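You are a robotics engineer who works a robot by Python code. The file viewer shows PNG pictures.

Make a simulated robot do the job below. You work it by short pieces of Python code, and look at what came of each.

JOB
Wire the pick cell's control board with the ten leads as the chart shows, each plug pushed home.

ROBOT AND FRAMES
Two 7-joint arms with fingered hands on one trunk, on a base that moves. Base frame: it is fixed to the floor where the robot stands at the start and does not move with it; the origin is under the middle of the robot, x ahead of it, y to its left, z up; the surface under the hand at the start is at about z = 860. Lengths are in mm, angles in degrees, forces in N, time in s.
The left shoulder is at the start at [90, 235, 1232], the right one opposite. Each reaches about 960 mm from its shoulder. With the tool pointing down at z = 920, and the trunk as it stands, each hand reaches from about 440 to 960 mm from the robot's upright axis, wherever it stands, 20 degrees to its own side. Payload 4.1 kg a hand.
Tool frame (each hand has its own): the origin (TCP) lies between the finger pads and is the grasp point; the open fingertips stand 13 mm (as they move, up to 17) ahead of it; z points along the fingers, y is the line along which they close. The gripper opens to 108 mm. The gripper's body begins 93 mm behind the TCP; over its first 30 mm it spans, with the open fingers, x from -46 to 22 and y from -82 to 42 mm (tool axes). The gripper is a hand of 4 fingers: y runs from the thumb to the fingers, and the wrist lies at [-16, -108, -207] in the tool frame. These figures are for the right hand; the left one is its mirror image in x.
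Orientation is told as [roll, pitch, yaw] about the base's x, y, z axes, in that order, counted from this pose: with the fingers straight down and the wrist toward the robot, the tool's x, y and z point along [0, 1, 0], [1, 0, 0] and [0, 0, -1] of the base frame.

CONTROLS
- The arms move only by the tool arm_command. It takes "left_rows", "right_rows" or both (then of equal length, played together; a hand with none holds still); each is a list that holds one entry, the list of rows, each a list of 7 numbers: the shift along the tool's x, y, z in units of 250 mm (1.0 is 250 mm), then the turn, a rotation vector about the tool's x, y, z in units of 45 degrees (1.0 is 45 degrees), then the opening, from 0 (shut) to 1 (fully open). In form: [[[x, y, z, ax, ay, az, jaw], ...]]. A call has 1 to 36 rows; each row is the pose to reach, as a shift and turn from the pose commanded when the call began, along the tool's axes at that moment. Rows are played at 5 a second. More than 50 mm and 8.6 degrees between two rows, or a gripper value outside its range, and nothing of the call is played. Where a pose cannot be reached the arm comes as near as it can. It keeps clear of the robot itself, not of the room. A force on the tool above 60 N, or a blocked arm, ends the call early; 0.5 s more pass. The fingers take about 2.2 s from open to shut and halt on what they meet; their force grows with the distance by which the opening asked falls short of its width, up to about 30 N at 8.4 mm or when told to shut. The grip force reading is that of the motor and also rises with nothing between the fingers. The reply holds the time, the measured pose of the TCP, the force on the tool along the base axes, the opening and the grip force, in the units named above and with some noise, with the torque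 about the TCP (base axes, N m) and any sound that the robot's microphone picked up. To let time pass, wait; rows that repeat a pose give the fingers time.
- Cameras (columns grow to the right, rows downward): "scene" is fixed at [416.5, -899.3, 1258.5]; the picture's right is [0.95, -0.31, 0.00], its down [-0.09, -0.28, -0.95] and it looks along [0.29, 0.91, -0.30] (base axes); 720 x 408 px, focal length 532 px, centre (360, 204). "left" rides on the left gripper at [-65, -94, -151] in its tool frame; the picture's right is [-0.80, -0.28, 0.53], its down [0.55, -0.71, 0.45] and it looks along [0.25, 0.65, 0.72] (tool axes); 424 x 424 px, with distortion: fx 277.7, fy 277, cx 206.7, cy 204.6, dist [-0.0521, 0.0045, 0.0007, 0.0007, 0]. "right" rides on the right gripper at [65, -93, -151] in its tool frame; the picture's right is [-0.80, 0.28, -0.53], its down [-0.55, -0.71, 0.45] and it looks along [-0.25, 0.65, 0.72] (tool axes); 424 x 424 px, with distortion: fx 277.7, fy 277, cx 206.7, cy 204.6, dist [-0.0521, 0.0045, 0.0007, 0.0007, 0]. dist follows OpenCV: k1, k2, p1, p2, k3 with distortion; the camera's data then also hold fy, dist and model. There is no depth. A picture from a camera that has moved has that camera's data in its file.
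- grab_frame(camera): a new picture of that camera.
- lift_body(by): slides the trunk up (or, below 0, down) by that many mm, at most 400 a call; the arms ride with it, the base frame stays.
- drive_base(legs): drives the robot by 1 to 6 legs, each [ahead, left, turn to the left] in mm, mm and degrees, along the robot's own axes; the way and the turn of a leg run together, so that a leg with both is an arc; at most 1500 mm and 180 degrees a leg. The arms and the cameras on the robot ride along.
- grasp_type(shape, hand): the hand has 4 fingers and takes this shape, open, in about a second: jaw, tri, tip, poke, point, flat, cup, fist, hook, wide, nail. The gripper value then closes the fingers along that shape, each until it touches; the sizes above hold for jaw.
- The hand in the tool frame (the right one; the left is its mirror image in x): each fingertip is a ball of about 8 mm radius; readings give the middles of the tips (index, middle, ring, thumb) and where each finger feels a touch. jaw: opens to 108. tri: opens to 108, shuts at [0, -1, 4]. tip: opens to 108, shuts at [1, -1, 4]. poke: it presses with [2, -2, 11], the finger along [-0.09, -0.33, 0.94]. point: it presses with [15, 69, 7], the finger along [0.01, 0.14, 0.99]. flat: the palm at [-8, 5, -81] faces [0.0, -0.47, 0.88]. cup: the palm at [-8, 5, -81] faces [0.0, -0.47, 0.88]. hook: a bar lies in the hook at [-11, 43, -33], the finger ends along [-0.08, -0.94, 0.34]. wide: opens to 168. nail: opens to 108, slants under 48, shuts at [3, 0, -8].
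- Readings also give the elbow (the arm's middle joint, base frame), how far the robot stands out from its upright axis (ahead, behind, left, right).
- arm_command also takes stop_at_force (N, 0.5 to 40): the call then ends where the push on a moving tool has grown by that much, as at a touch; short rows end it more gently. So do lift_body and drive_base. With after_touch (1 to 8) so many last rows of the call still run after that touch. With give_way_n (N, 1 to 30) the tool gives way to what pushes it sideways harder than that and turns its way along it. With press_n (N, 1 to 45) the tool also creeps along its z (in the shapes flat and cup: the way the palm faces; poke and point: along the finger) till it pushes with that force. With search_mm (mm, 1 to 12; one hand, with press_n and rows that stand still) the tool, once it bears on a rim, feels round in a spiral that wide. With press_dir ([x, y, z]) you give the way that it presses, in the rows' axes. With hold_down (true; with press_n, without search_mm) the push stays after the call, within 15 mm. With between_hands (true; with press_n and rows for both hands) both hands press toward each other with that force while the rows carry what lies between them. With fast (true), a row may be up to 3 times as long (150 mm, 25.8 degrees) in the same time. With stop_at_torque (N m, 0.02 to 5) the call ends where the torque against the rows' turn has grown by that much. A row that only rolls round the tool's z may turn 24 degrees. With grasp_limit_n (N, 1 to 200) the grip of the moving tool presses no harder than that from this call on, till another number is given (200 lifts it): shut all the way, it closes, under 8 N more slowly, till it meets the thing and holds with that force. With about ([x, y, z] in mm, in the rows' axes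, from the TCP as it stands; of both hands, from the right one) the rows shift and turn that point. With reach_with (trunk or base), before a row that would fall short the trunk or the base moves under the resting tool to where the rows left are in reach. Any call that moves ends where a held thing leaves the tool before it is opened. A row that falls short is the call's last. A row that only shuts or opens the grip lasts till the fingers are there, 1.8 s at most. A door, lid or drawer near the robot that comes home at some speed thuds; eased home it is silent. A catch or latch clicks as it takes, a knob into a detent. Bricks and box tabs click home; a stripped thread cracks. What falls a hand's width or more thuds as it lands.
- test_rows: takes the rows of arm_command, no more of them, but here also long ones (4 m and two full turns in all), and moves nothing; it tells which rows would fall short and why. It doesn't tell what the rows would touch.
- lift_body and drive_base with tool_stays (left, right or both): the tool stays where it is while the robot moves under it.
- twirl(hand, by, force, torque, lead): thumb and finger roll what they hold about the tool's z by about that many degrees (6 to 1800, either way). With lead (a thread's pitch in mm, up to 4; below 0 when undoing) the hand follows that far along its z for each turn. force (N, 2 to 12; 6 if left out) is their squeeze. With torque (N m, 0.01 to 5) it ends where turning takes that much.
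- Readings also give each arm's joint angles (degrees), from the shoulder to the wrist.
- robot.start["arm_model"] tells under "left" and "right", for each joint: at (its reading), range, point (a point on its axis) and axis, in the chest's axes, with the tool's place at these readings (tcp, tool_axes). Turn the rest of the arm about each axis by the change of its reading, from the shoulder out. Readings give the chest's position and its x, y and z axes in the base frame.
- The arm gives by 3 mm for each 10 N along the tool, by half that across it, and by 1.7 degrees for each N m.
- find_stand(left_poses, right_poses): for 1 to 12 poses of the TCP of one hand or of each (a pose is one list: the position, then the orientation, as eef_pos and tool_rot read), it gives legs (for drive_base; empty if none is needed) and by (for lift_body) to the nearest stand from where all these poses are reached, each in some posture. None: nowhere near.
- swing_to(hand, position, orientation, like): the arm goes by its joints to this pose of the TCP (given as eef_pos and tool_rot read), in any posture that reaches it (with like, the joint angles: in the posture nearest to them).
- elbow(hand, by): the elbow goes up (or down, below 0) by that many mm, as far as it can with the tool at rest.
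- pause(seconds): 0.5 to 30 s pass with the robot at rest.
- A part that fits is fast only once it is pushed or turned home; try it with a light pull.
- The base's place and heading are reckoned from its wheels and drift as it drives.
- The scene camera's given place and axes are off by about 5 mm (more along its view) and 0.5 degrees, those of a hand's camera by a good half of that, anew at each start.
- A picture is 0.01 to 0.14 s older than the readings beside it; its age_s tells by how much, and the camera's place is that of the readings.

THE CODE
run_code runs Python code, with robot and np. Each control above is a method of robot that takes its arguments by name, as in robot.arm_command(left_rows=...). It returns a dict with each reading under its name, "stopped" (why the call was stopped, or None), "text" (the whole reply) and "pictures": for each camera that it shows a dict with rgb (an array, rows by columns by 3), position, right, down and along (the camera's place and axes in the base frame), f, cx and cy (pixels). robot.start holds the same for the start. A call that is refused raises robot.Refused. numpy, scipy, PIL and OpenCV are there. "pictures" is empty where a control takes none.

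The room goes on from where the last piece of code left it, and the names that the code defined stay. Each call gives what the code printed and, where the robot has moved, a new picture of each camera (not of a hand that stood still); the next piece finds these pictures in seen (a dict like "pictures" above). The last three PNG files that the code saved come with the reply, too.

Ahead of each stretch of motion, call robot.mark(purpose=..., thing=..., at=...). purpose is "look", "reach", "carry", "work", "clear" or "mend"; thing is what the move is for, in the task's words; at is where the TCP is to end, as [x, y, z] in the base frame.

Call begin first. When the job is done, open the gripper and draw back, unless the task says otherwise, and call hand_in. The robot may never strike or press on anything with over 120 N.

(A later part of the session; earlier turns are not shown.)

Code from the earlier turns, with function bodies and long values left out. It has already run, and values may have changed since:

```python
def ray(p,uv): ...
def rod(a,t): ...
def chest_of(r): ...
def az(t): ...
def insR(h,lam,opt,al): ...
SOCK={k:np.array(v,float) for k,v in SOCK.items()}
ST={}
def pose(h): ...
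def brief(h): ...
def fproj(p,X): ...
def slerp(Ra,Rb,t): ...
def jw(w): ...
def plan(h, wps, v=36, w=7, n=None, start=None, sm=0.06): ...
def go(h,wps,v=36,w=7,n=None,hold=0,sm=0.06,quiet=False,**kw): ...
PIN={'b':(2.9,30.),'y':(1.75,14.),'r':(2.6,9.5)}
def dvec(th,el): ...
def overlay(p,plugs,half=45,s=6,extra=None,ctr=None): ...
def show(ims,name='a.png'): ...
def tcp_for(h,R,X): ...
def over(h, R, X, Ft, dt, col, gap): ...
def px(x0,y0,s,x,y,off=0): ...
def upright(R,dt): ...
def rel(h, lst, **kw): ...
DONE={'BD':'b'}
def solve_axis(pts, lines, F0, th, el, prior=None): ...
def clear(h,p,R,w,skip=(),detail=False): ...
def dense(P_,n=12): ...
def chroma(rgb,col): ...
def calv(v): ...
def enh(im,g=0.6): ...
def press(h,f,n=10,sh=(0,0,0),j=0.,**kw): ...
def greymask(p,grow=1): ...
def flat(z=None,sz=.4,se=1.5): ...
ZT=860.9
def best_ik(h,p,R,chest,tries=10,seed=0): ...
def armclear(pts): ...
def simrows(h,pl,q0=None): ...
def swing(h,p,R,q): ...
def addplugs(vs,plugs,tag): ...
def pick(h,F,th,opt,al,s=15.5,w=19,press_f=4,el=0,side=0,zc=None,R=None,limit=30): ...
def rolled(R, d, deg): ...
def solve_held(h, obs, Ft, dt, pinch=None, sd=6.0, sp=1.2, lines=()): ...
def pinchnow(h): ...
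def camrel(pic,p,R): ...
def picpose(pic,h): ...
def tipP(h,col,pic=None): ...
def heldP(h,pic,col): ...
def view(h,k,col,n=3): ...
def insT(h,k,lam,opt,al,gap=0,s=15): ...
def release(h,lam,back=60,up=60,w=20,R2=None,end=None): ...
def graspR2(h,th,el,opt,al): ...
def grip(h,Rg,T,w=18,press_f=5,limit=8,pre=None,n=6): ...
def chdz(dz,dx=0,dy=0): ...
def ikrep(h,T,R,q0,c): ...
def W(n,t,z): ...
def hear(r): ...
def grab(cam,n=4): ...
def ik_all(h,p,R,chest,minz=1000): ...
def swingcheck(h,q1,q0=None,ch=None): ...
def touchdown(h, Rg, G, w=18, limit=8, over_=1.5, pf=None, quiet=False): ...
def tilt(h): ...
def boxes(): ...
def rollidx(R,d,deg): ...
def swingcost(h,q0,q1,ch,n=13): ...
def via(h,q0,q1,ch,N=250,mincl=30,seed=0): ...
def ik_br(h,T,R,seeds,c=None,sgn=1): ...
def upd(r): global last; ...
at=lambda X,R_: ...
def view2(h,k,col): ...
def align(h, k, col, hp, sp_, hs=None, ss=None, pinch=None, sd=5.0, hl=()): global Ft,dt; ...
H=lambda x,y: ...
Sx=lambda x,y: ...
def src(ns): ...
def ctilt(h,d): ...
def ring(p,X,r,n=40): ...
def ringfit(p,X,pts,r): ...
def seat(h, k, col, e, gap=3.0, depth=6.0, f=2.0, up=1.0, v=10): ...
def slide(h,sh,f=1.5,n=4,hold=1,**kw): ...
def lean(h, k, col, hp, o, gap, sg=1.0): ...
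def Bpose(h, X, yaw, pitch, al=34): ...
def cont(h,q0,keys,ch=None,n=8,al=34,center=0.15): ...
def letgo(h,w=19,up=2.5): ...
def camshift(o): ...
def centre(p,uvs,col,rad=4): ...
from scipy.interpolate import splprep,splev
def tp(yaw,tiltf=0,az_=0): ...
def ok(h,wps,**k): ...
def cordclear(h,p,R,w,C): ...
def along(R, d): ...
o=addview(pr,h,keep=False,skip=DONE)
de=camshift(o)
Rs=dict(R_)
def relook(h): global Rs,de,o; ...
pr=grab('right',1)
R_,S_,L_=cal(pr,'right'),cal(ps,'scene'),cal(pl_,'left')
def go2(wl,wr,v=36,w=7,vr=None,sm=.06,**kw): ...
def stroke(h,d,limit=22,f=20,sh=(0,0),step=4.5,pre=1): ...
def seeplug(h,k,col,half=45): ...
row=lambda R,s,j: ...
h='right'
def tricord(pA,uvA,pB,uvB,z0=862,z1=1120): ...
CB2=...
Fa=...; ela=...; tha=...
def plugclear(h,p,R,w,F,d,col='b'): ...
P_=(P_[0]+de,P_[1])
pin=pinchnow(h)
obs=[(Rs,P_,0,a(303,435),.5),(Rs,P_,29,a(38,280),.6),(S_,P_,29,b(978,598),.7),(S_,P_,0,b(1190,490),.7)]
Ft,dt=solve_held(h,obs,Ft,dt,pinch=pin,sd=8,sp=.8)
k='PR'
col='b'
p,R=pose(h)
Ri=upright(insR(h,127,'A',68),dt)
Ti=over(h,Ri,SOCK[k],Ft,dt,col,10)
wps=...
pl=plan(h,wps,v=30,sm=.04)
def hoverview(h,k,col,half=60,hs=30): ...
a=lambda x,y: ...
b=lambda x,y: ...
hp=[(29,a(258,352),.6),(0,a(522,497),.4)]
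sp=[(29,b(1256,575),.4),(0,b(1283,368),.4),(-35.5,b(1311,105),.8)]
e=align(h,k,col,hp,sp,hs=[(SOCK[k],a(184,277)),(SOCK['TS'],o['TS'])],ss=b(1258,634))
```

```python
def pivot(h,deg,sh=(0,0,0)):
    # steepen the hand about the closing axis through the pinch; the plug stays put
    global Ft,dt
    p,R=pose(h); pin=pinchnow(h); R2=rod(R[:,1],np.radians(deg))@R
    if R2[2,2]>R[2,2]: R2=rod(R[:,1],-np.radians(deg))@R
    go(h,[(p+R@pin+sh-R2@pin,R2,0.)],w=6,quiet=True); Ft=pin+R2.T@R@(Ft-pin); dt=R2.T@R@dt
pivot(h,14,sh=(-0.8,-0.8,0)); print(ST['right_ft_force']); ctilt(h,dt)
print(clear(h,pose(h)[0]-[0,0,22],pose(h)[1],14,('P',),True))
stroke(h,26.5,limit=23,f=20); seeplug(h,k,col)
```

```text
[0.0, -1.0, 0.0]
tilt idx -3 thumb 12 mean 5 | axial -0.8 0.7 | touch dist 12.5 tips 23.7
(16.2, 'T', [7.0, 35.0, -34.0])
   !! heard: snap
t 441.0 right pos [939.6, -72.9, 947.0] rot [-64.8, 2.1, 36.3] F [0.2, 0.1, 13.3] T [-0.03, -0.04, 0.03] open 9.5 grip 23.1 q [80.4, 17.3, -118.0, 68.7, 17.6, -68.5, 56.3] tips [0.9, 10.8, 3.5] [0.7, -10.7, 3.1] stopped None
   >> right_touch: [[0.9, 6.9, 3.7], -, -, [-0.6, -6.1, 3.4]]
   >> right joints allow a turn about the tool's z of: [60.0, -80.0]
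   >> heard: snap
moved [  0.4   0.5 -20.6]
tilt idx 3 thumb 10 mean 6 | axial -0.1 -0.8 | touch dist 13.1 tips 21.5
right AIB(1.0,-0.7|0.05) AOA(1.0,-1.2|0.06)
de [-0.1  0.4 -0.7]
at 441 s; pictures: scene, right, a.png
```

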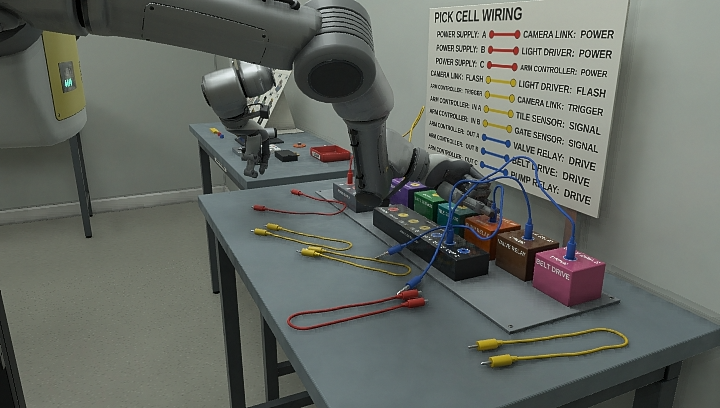

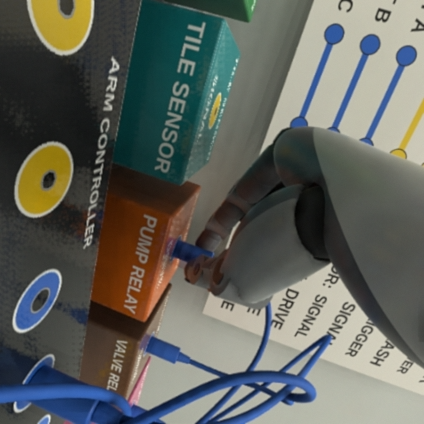

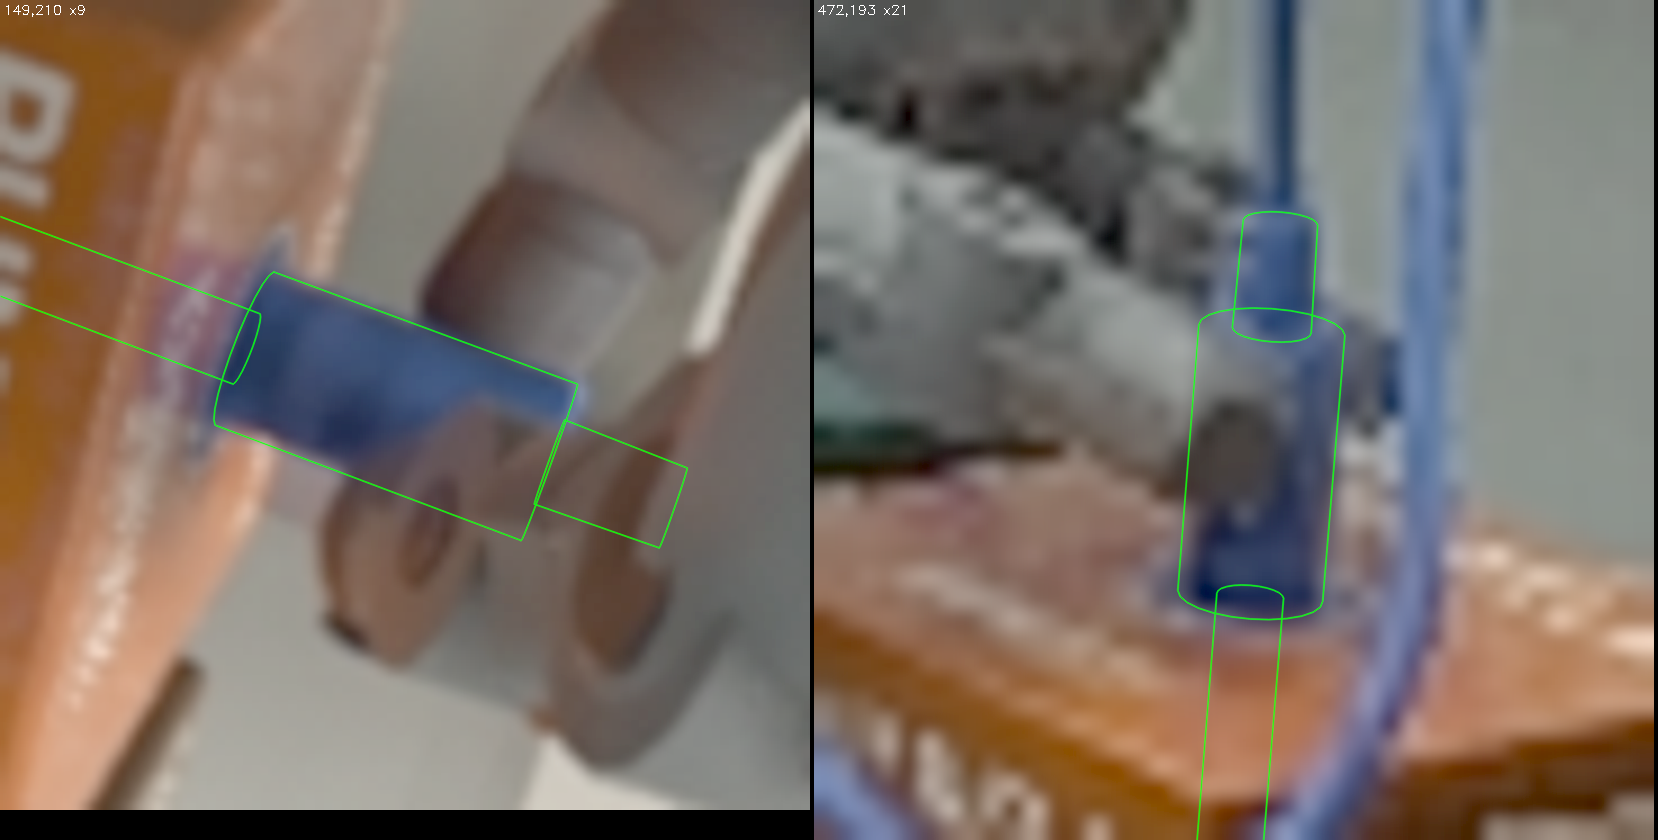

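```python
DONE['PR']='b'
a=lambda x,y:px(390,265,19,x,y,904); 
da=dvec(tha,ela); Pa=Fa-16*da
Rg=graspR2(h,tha,ela,'A',64); Tg=tcp_for(h,Rg,Pa); Tp=Tg-Rg[:,2]*32
print(clear(h,Tg,Rg,22,('table',),True),cordclear(h,Tg,Rg,22,CB2)); print(ik_all(h,Tg,Rg,chest_of(ST))[:4])
p,R=pose(h); l=az(127)
wps=[(p+l*22+[0,0,14],R,jw(20)),(p+l*75+[-15,0,45],R,jw(20)),(np.array([790,10,1005.]),slerp(R,Rg,.35),jw(20)),(np.array([735,-100,965.]),slerp(R,Rg,.85),jw(20)),(Tp,Rg,jw(20))]
pl=plan(h,wps,sm=.04); print([(clear(h,a,b,20,('plugPR','cordPR'),True)[0],float(cordclear(h,a,b,20,CB2)[0])) for a,b,j in pl]); simrows(h,pl); ok(h,wps,sm=.04)
```

```text
(19.4, 'ctrl', [-27.0, -3.0, -45.0]) (np.float64(5.3), [-27.0, 6.0, -40.0])
[(31, [69, 30, -100, 34, -39, 84, 70], array([ 569., -326., 1202.])), (29, [67, 29, -92, 33, -47, 86, 71], array([ 565., -326., 1192.])), (29, [67, 29, -93, 33, -46, 86, 71], array([ 566., -326., 1193.])), (29, [67, 29, -94, 33, -45, 86, 71], array([ 566., -326., 1194.]))]
[(10.8, 23.3), (16.0, 24.1), (24.7, 26.7), (37.5, 32.1), (48.6, 32.5), (55.9, 38.7), (62.2, 46.9), (71.3, 57.3), (80.2, 69.1), (81.1, 80.1), (79.6, 85.1), (75.4, 82.7), (71.2, 78.2), (69.0, 75.8), (68.9, 76.2), (71.1, 76.3), (68.3, 72.8), (63.3, 69.7), (56.1, 61.1), (42.1, 37.3), (24.8, 24.5), (21.9, 19.6)]
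sim: q [76, 33, -89, 56, 134, -80, -88] worst 0 minmarg 29 arm 35 maxstep 23 elbow [ 582. -331. 1259.]
22 rows: every row is in reach
at 441 s; pictures: scene
```

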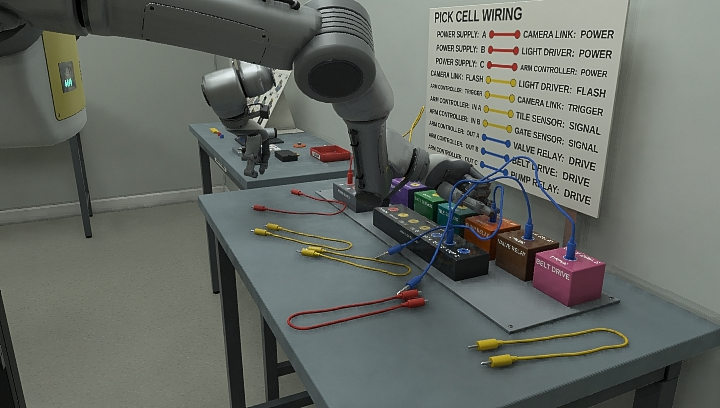

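```python
robot.mark(purpose='clear',thing='blue plug in PUMP RELAY',at=[790,10,1005])
letgo(h,20,up=4.5)
robot.mark(purpose='reach',thing='valve relay lead, second plug',at=[float(x) for x in Tg])
go(h,wps,sm=.04,grasp_limit_n=7); relook(h)
P1=[(Fa,da,'b')]
show([enh(overlay(Rs,P1,half=60,s=7)),enh(overlay(S_,P1,half=28,s=15))])
```

```text
released [0.2, -0.3, -0.4] None
t 447.6 right pos [755.1, -157.1, 904.3] rot [14.6, 0.0, 118.7] F [0.7, -0.5, -0.2] T [0.02, 0.0, 0.01] open 21.9 grip 0.0 q [75.2, 34.3, -88.3, 58.6, 132.5, -79.2, -86.5] tips [0.7, 18.4, 4.2] [-1.5, -18.2, 3.3] stopped None
   >> right joints allow a turn about the tool's z of: [70.0, -40.0]
   err [ 0.1  1.1 -2.1] ang 0.1
right AOC(0.4,0.4|0.05)
de [-0.2 -0.2 -0.3]
at 448 s; pictures: scene, right, a.png
```

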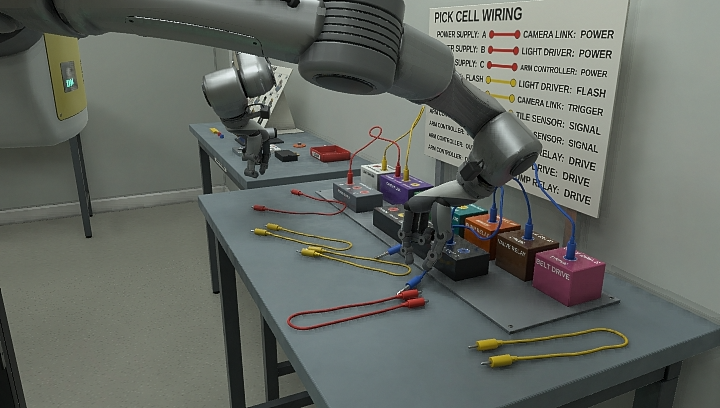

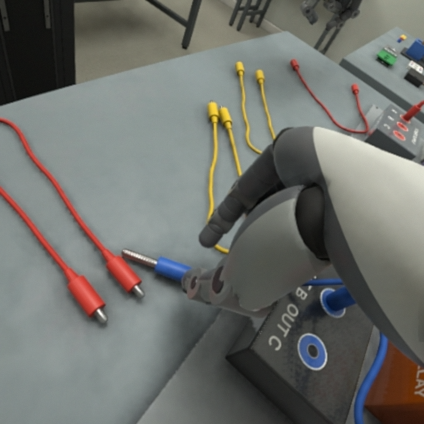

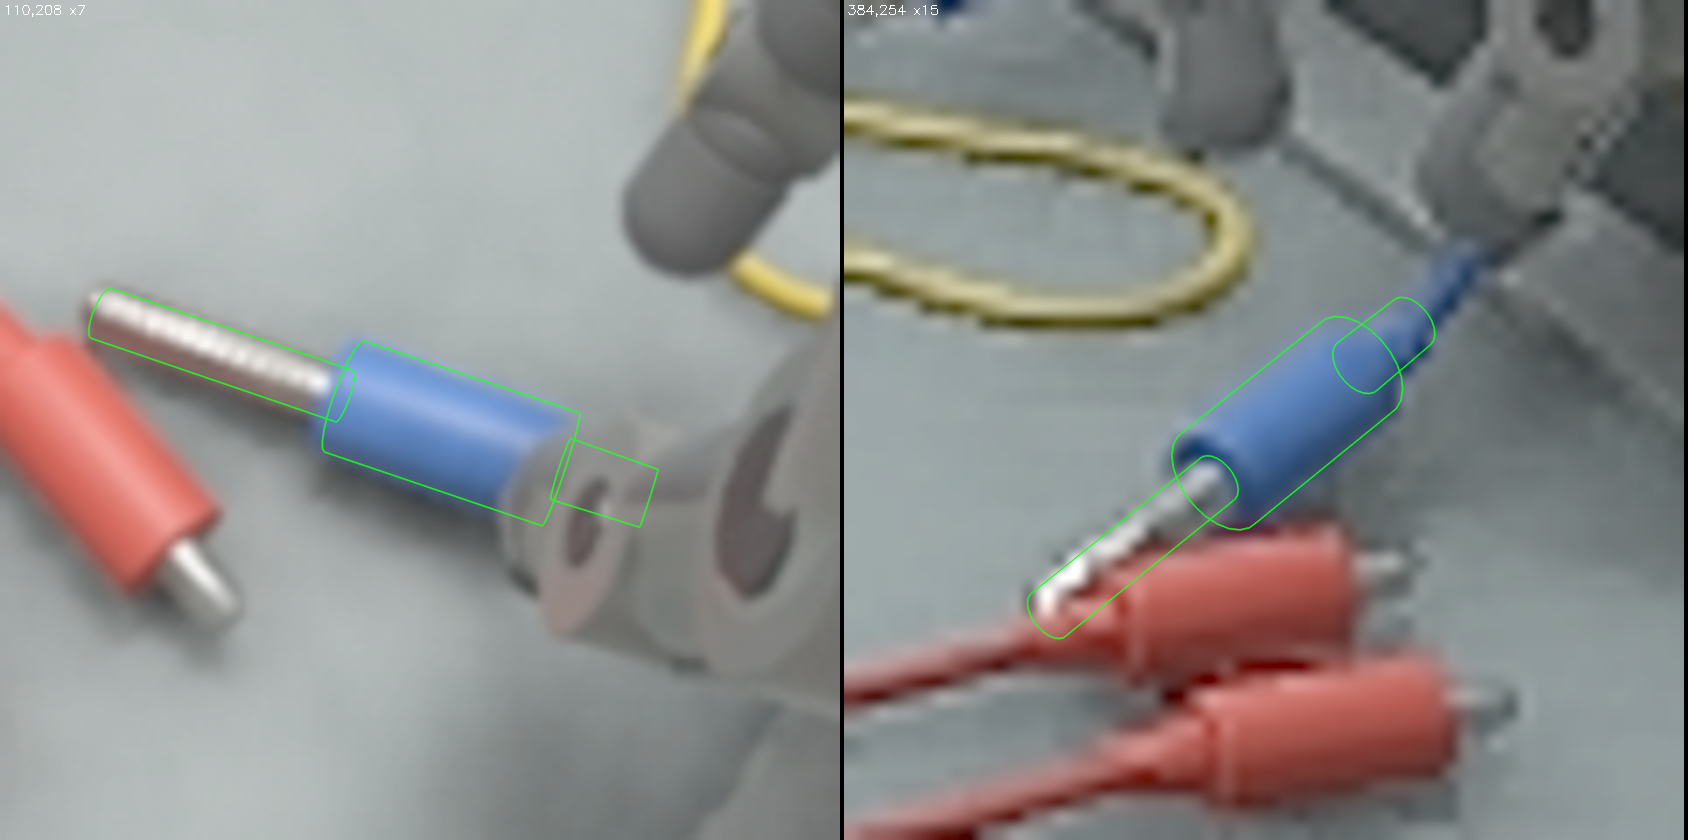

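```python
a=lambda x,y:px(110,208,7,x,y); b=lambda x,y:px(384,254,15,x,y,844)
Fa,tha,ela=solve_axis([(Rs,0,a(328,392),.4),(Rs,29,a(88,312),.6),(S_,0,b(1207,478),.5),(S_,-25,b(1365,358),.5),(S_,29,b(1042,607),.7)],[(Rs,a(480,448),.5)],Fa,tha,ela,prior=lambda F,d:np.array([((F+26*d)[2]-ZT-2.9)/.5]))
da=dvec(tha,ela); Pa=Fa-17*da; print(Pa)
def takeat(h,Rg,P,d,w=20,v=10,f=2.5,close=True,limit=7):
    global dt,Ft
    p,R=picpose(pr,h); pm,Rm=pose(h); T=tcp_for(h,Rg,P)+(pm-p-de)
    go(h,[(T,Rg,jw(w))],v=v,w=3,stop_at_force=f,quiet=True); print('rel T',pose(h)[0]-T,ST[h+'_ft_force'],'stop' if ST['stopped'] else '',ST[h+'_touch']); dt=Rg.T@d
    if close: rel(h,[([0,0,0],0.)]*2,grasp_limit_n=limit); brief(h); ctilt(h,dt)
Rg=graspR2(h,tha,ela,'A',64); takeat(h,Rg,Pa,da)
relook(h); P1=[(Fa,da,'b')]; show([enh(overlay(Rs,P1,half=60,s=7)),enh(overlay(S_,P1,half=28,s=15))])
```

```text
F [ 732.1 -172.8  870.3] th,el [206.7 -14.2] sd [0.2 0.3 0.5 1.  1.2] res [-0.1  0.5  0.1 -0.7  1.1 -0.1 -0.6  0.  -0.2  1.3 -0.4  0.3]
[ 746.9 -165.4  874.5]
rel T [-0.2  0.7  1.2] [0.1, 0.3, -0.2]  None
t 451.1 right pos [748.4, -165.0, 878.3] rot [11.9, 0.0, 116.4] F [-0.9, 0.0, -0.6] T [-0.01, -0.01, -0.01] open 11.1 grip 7.0 q [72.4, 36.8, -88.0, 62.6, 130.8, -73.2, -86.6] tips [0.8, 11.0, 4.2] [0.4, -12.5, 3.2] stopped None
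   >> right_touch: [[-0.1, 6.1, 4.9], -, -, [0.3, -7.0, 4.8]]
   >> right joints allow a turn about the tool's z of: [70.0, -60.0]
tilt idx 12 thumb 15 mean 13 | axial -0.5 0.6 | touch dist 13.1 tips 23.5
right AOC(2.1,0.7|0.04)
de [-1.6  0.1 -0.9]
at 451 s; pictures: scene, right, a.png
```

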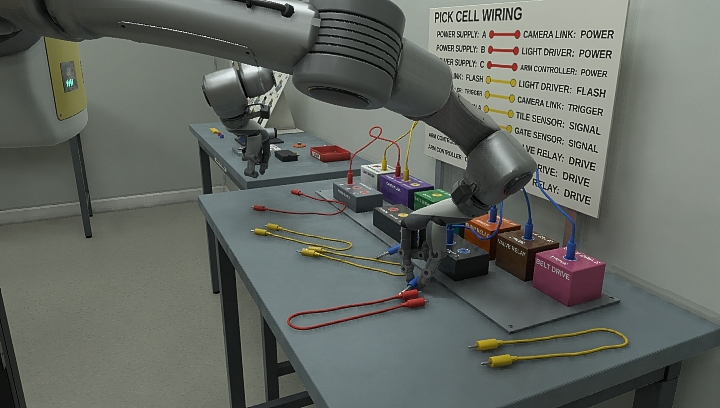

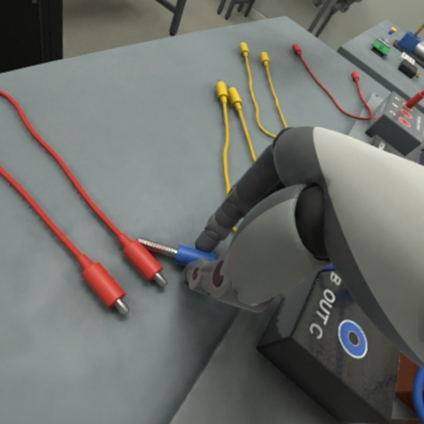

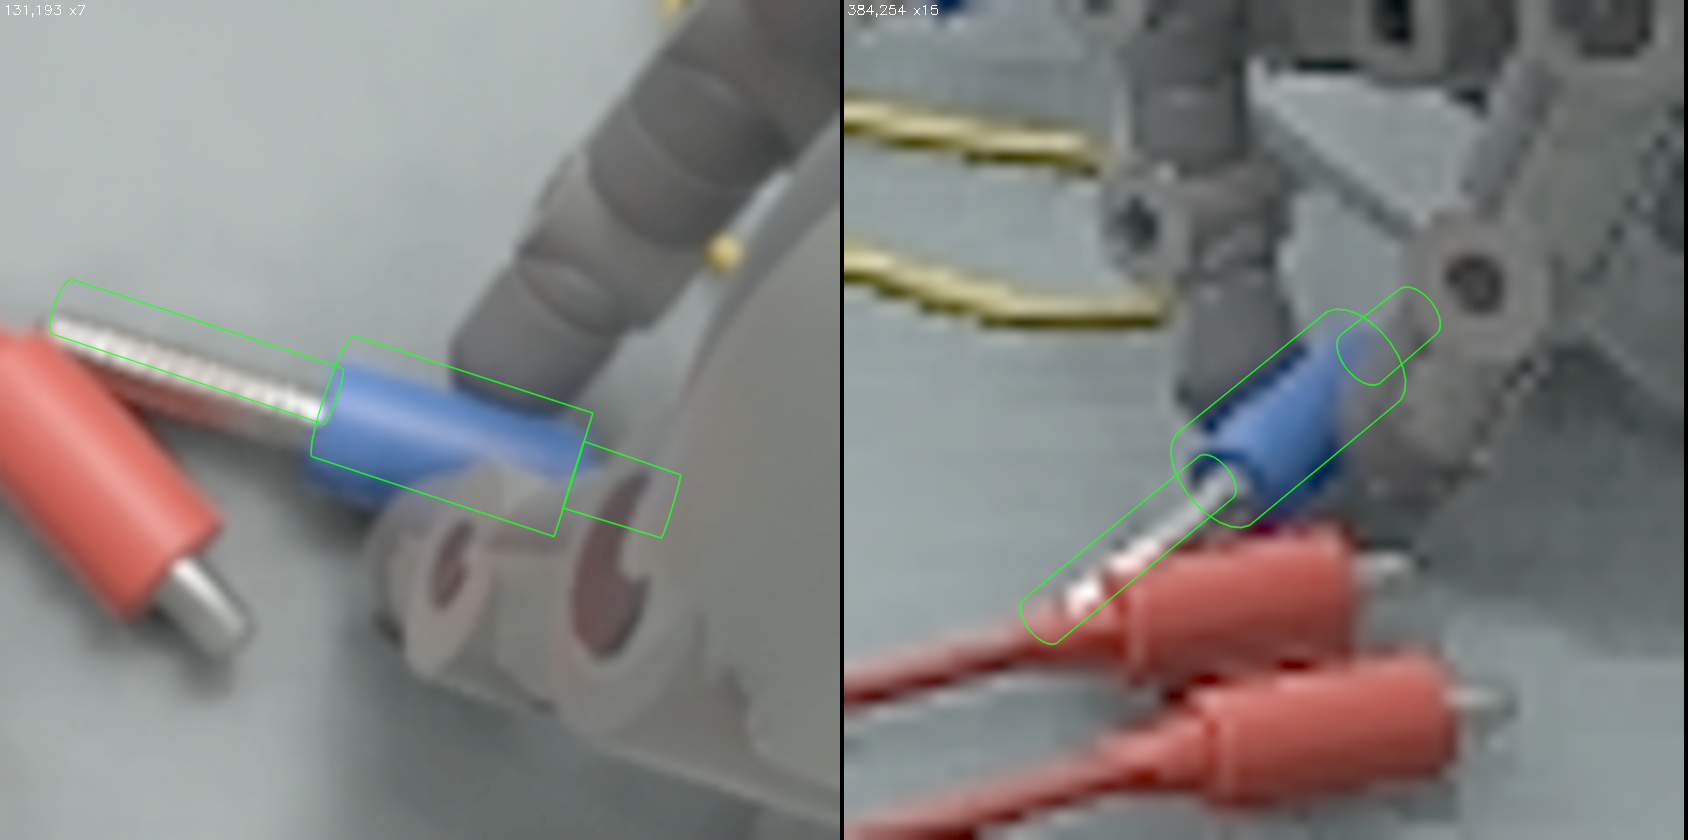

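```python
def regrip(h,sh,w=16,limit=7):
    rel(h,[([0,0,0],jw(w)),(sh,jw(w)),(sh,0.),(sh,0.)],grasp_limit_n=limit); brief(h); return ctilt(h,dt)
p,R=pose(h); nn=np.cross(dt,[0,1,0]); nn*=np.sign(nn[2])/np.linalg.norm(nn)
regrip(h,R@nn*2.4)
relook(h); show([enh(overlay(Rs,P1,half=60,s=7)),enh(overlay(S_,P1,half=28,s=15))])
```

```text
t 453.0 right pos [749.1, -164.3, 875.2] rot [11.9, 0.0, 116.4] F [-0.3, 0.1, 0.3] T [-0.02, -0.04, 0.01] open 7.5 grip 6.8 q [72.2, 36.5, -87.9, 62.1, 130.7, -73.3, -86.8] tips [1.7, 11.0, 5.5] [0.4, -12.5, 3.2] stopped None
   >> right_touch: [[1.1, 6.1, 3.8], -, -, [0.9, -7.1, 3.7]]
   >> right joints allow a turn about the tool's z of: [70.0, -50.0]
tilt idx -14 thumb 2 mean -6 | axial -1.3 0.7 | touch dist 13.2 tips 23.6
right AOC(0.1,0.6|0.03)
de [ 0.1 -0.3 -0.3]
at 453 s; pictures: scene, right, a.png
```

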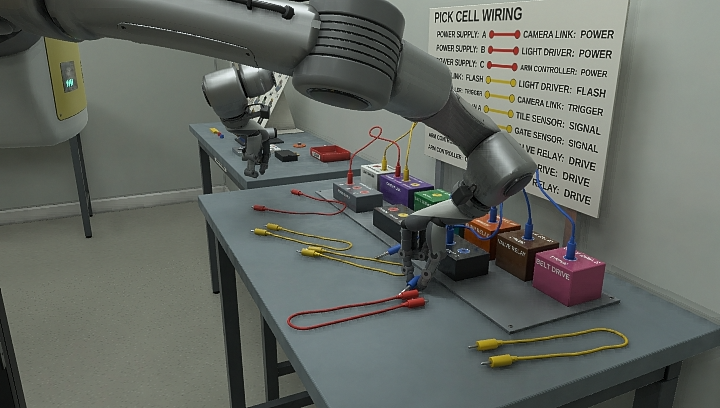

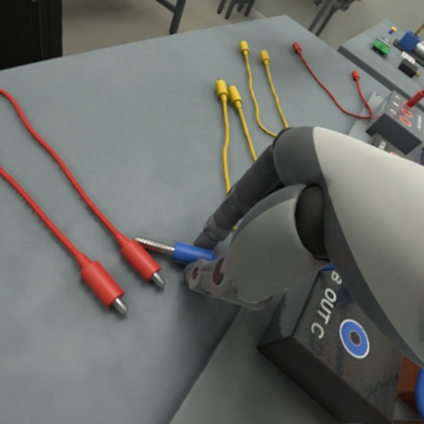

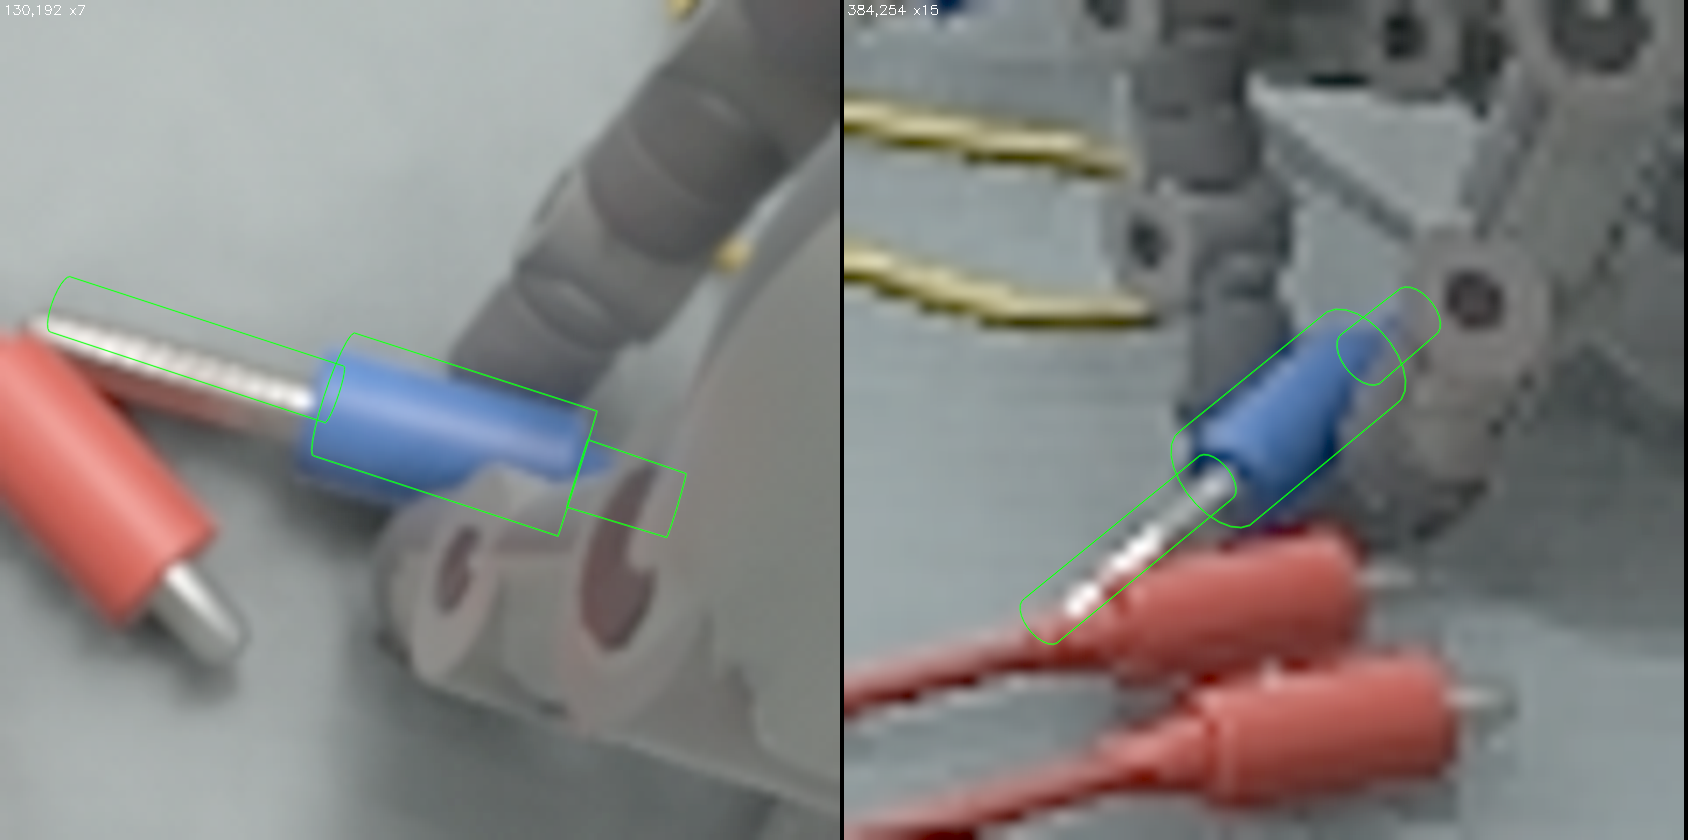

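```python
P_=picpose(pr,h); P_=(P_[0]+de,P_[1]); pin=pinchnow(h); Ft=pin+17*dt; a=lambda x,y:px(130,192,7,x,y); b=lambda x,y:px(384,254,15,x,y,844)
obs=[(Rs,P_,0,a(312,412),.5),(Rs,P_,29,a(25,332),.8),(Rs,P_,-25,a(572,478),1.),(S_,P_,29,b(1062,618),.9),(S_,P_,0,b(1220,482),.7)]
Ft,dt=solve_held(h,obs,Ft,dt,pinch=pin,sd=8,sp=.8)
k='AOA'; p,R=pose(h)
Ri=upright(insR(h,178,'A',64),dt); Ti=over(h,Ri,SOCK[k],Ft,dt,col,10)
wps=[(p+[-3,2,35],slerp(R,Ri,.1),0.),(np.array([750,-125,965.]),slerp(R,Ri,.55),0.),(Ti+[-35,-8,12],slerp(R,Ri,.95),0.),(Ti,Ri,0.)]
pl=plan(h,wps,v=30,sm=.04); print([clear(h,a,b,14,(),True)[:2] for a,b,j in pl]); simrows(h,pl)
print(clear(h,Ti-[0,0,39],Ri,14,('ctrl',),True))
if ok(h,wps,v=30,sm=.04):
    robot.mark(purpose='carry',thing='blue plug to ARM CONTROLLER: OUT A',at=[float(x) for x in Ti])
    go(h,wps,v=30,sm=.04,grasp_limit_n=9); ctilt(h,dt); hoverview(h,k,col)
```

```text
F [18.2 -3.6 10.5] d [ 92.6 -11.7  36. ] dang [-4.8  6.7] sd [0.3 0.4 0.6 2.  1.3] res [ 0.9 -0.7  0.1  0.1 -1.4 -0.5  0.7  0.5  0.4  0.8 -0.6  0.8  0.3 -0.5 -0.1  0.4 -0.1 -1.1]
[(10.0, 'table'), (29.2, 'table'), (44.8, 'table'), (54.7, 'table'), (57.9, 'ctrl'), (61.8, 'ctrl'), (66.5, 'ctrl'), (68.8, 'ctrl'), (65.6, 'ctrl'), (56.1, 'cordAOB'), (46.1, 'cordAOB'), (37.6, 'cordAOB'), (25.0, 'cordAOB'), (14.5, 'cordAOB'), (14.2, 'cordAOB')]
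sim: q [28, 33, -53, 97, -15, -19, -12] worst 0 minmarg 29 arm 64 maxstep 37 elbow [ 402. -411. 1028.]
(11.7, 'plugAOB', [1.0, -22.0, 5.0])
15 rows: every row is in reach
t 457.2 right pos [829.5, -62.2, 968.3] rot [-68.9, -6.7, 88.3] F [0.1, -0.4, 0.5] T [0.01, -0.01, 0.06] open 5.0 grip 9.1 q [27.5, 33.4, -52.0, 98.3, -14.4, -19.1, -13.3] tips [2.3, 11.0, 5.5] [0.4, -12.5, 3.2] stopped None
   >> right_touch: [[1.0, 6.7, 5.1], -, -, [1.3, -7.0, 4.2]]
   >> right joints allow a turn about the tool's z of: [50.0, -250.0]
   err [-0.4 -1.5  1.7] ang 0.1
tilt idx 1 thumb 6 mean 4 | axial -0.8 0.6 | touch dist 13.7 tips 23.7
right AIA(-1.0,0.9|0.17) AIB(-0.4,0.8|0.16)
de [ 1.7  0.1 -0.3]
tip-sock [-1.   1.  11.7]
at 457 s; pictures: scene, right, a.png
```

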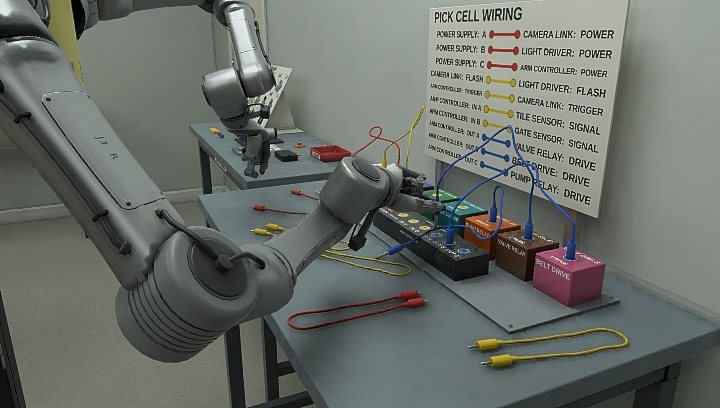

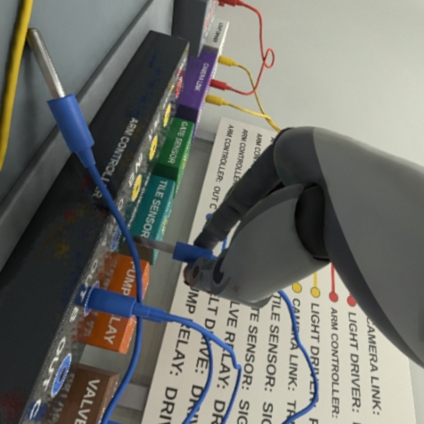

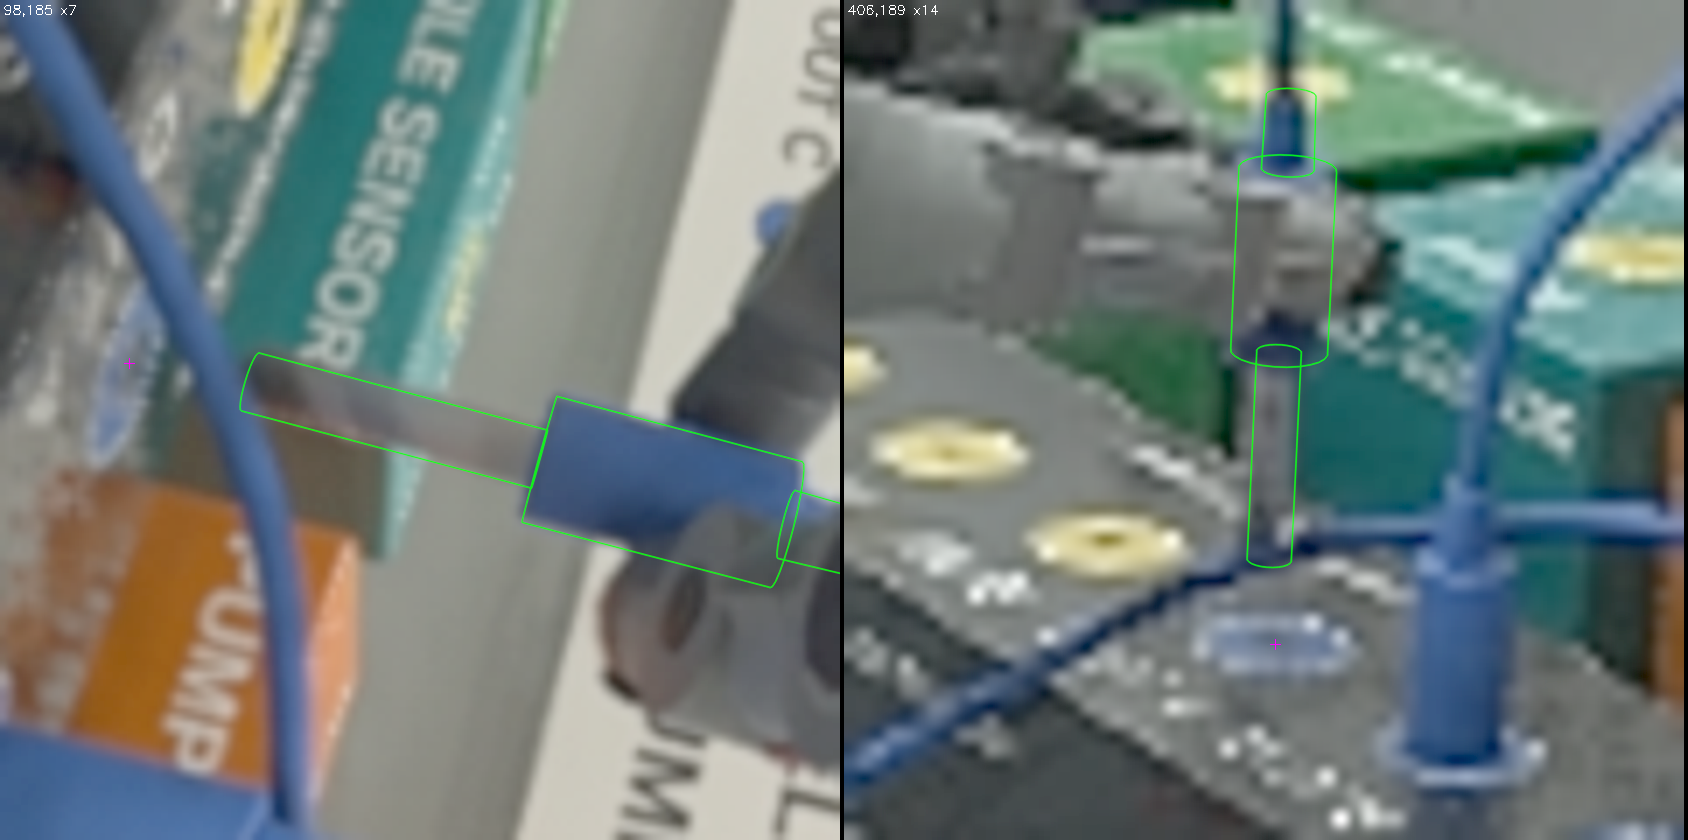

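```python
a=lambda x,y:px(98,185,7,x,y); b=lambda x,y:px(406,189,14,x,y,844)
hp=[(29,a(247,380),.9),(0,a(536,460),.4)]
sp=[(24,b(1266,520),.6),(0,b(1275,352),.4),(-35.5,b(1287,100),.7)]
e=align(h,k,col,hp,sp,hs=[(SOCK[k],a(128,366))]+[(SOCK[x],o[x]) for x in o],ss=b(1275,646),hl=[(a(400,420),.5)])
robot.mark(purpose='work',thing='blue plug into ARM CONTROLLER: OUT A',at=[float(x) for x in SOCK[k]+[0,0,18]])
seat(h,k,col,e,gap=3,depth=12,f=3); hoverview(h,k,col); print(ST['right_elbow'])
```

```text
e [  1.6  -0.9 -11.6] sd [1.2 0.9 0.3] dir [  -1.1   -0.6 -100. ] delta [ 1.3 -0.  -0.2] maxres 1.1
t 460.0 right pos [829.8, -62.8, 946.2] rot [-69.4, -7.1, 88.3] F [0.3, 0.6, 0.2] T [0.0, 0.01, 0.01] open 5.0 grip 8.9 q [25.1, 30.8, -50.0, 94.5, -16.8, -15.3, -14.6] tips [2.3, 11.0, 5.5] [0.4, -12.5, 3.2] stopped stopped in row 5 (right hand): the force on the tool changed by as much as was asked; the commanded pose now lies on the row's line, as far along as the tool got
   >> right_touch: [[0.3, 5.9, 4.4], -, -, [1.4, -7.5, 4.4]]
   >> right joints allow a turn about the tool's z of: [50.0, -250.0]
   >> stopped in row 5 (right hand): the force on the tool changed by as much as was asked; the commanded pose now lies on the row's line, as far along as the tool got
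tip below surface 10.5 lateral [-0.9  0.6]
tilt idx -4 thumb 9 mean 3 | axial -1.6 0.7 | touch dist 13.4 tips 23.7
right 
de [0. 0. 0.]
tip-sock [  0.5   0.2 -10.7]
[382.9, -401.5, 1009.5]
at 460 s; pictures: scene, right, a.png
```

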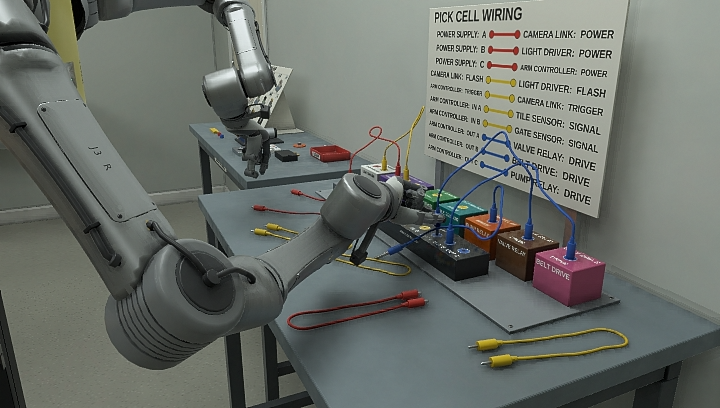

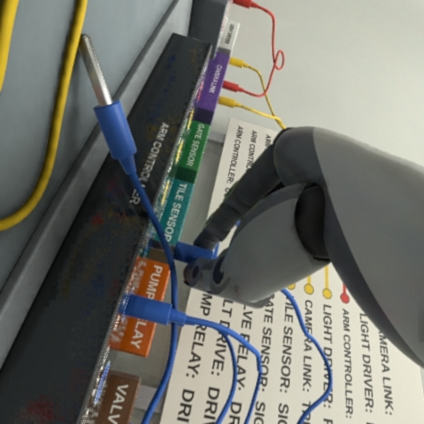

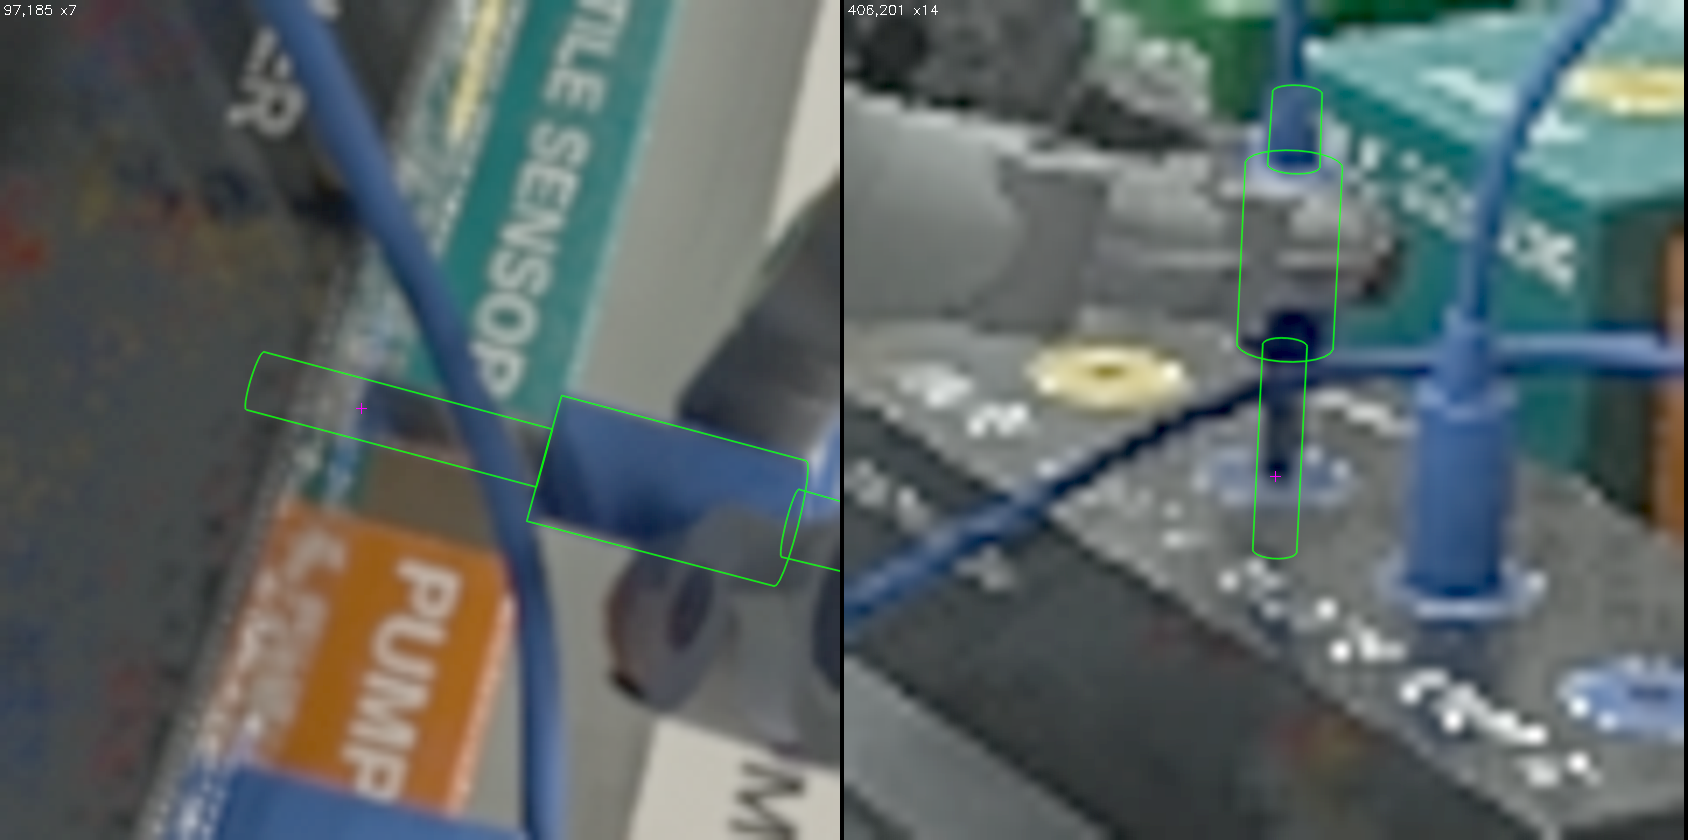

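```python
a=lambda x,y:px(97,185,7,x,y); b=lambda x,y:px(406,201,14,x,y,844)
uvR=[a(290,20),a(345,130),a(400,250),a(450,350),a(490,460),a(522,560),a(540,680),a(545,810)]
uvS=[b(860,615),b(1000,525),b(1130,445),b(1230,392),b(1330,365),b(1420,358),b(1560,352),b(1670,358)]
def tri2(pA,uvA,pB,uvB):
    tck,_=splprep(np.array(uvB,float).T,s=.2,k=3); Bs=np.array(splev(np.linspace(0,1,500),tck)).T; out=[]
    for u in uvA:
        v=ray(pA,np.array(u)[None])[0]; v/=np.linalg.norm(v); t=np.arange(60,1300,.5); X=pA['position']+t[:,None]*v; X=X[(X[:,2]>861)]; d=np.linalg.norm(fproj(pB,X)[:,None]-Bs[None],axis=2).min(1); i=d.argmin(); out.append(X[i]); print(X[i].round(1),'d %.1f'%d[i],'range',X[d<d[i]+.5][[0,-1]].round().tolist())
    return np.array(out)
C=tri2(R_,uvR,S_,uvS); print(np.linalg.norm(C[:,:2]-SOCK[k][:2],axis=1))
```

```text
[788.2 -53.5 895.7] d 0.0 range [[783.0, -57.0, 897.0], [793.0, -50.0, 895.0]]
[931.7  40.5 877.3] d 0.0 range [[788.0, -63.0, 903.0], [937.0, 44.0, 876.0]]
[797.3 -66.3 909.4] d 0.0 range [[792.0, -70.0, 910.0], [898.0, -2.0, 897.0]]
[864.5 -34.8 910.7] d 0.0 range [[798.0, -74.0, 916.0], [870.0, -32.0, 910.0]]
[805.6 -78.2 920.9] d 0.0 range [[799.0, -82.0, 921.0], [853.0, -54.0, 919.0]]
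[834.2 -72.6 925.5] d 0.0 range [[797.0, -90.0, 926.0], [841.0, -69.0, 926.0]]
[836.4 -82.7 930.1] d 0.0 range [[787.0, -103.0, 929.0], [841.0, -81.0, 930.0]]
[ 778.5 -113.8  930.9] d 0.1 range [[774.0, -115.0, 931.0], [846.0, -91.0, 934.0]]
[ 45.7 142.2  36.1  41.6  31.9  10.7  21.   75.2]
at 460 s; pictures: none, as the robot has not moved
```

```python
stroke(h,11,limit=23,f=18); seeplug(h,k,col)
```

```text
t 461.3 right pos [828.6, -63.0, 937.8] rot [-69.7, -6.8, 88.6] F [0.0, -1.7, 7.4] T [-0.06, -0.03, -0.01] open 3.8 grip 22.7 q [24.3, 29.7, -49.3, 93.0, -17.7, -14.0, -15.2] tips [1.0, 9.3, 5.2] [0.3, -12.4, 2.9] stopped None
   >> right_touch: [[1.7, 6.0, 4.3], -, -, [0.4, -6.2, 3.7]]
   >> right joints allow a turn about the tool's z of: [50.0, -250.0]
moved [-1.2 -0.2 -8.4]
tilt idx -18 thumb 7 mean -6 | axial 0.7 -0.4 | touch dist 12.3 tips 21.8
right 
de [0. 0. 0.]
at 461 s; pictures: scene, right, a.png
```

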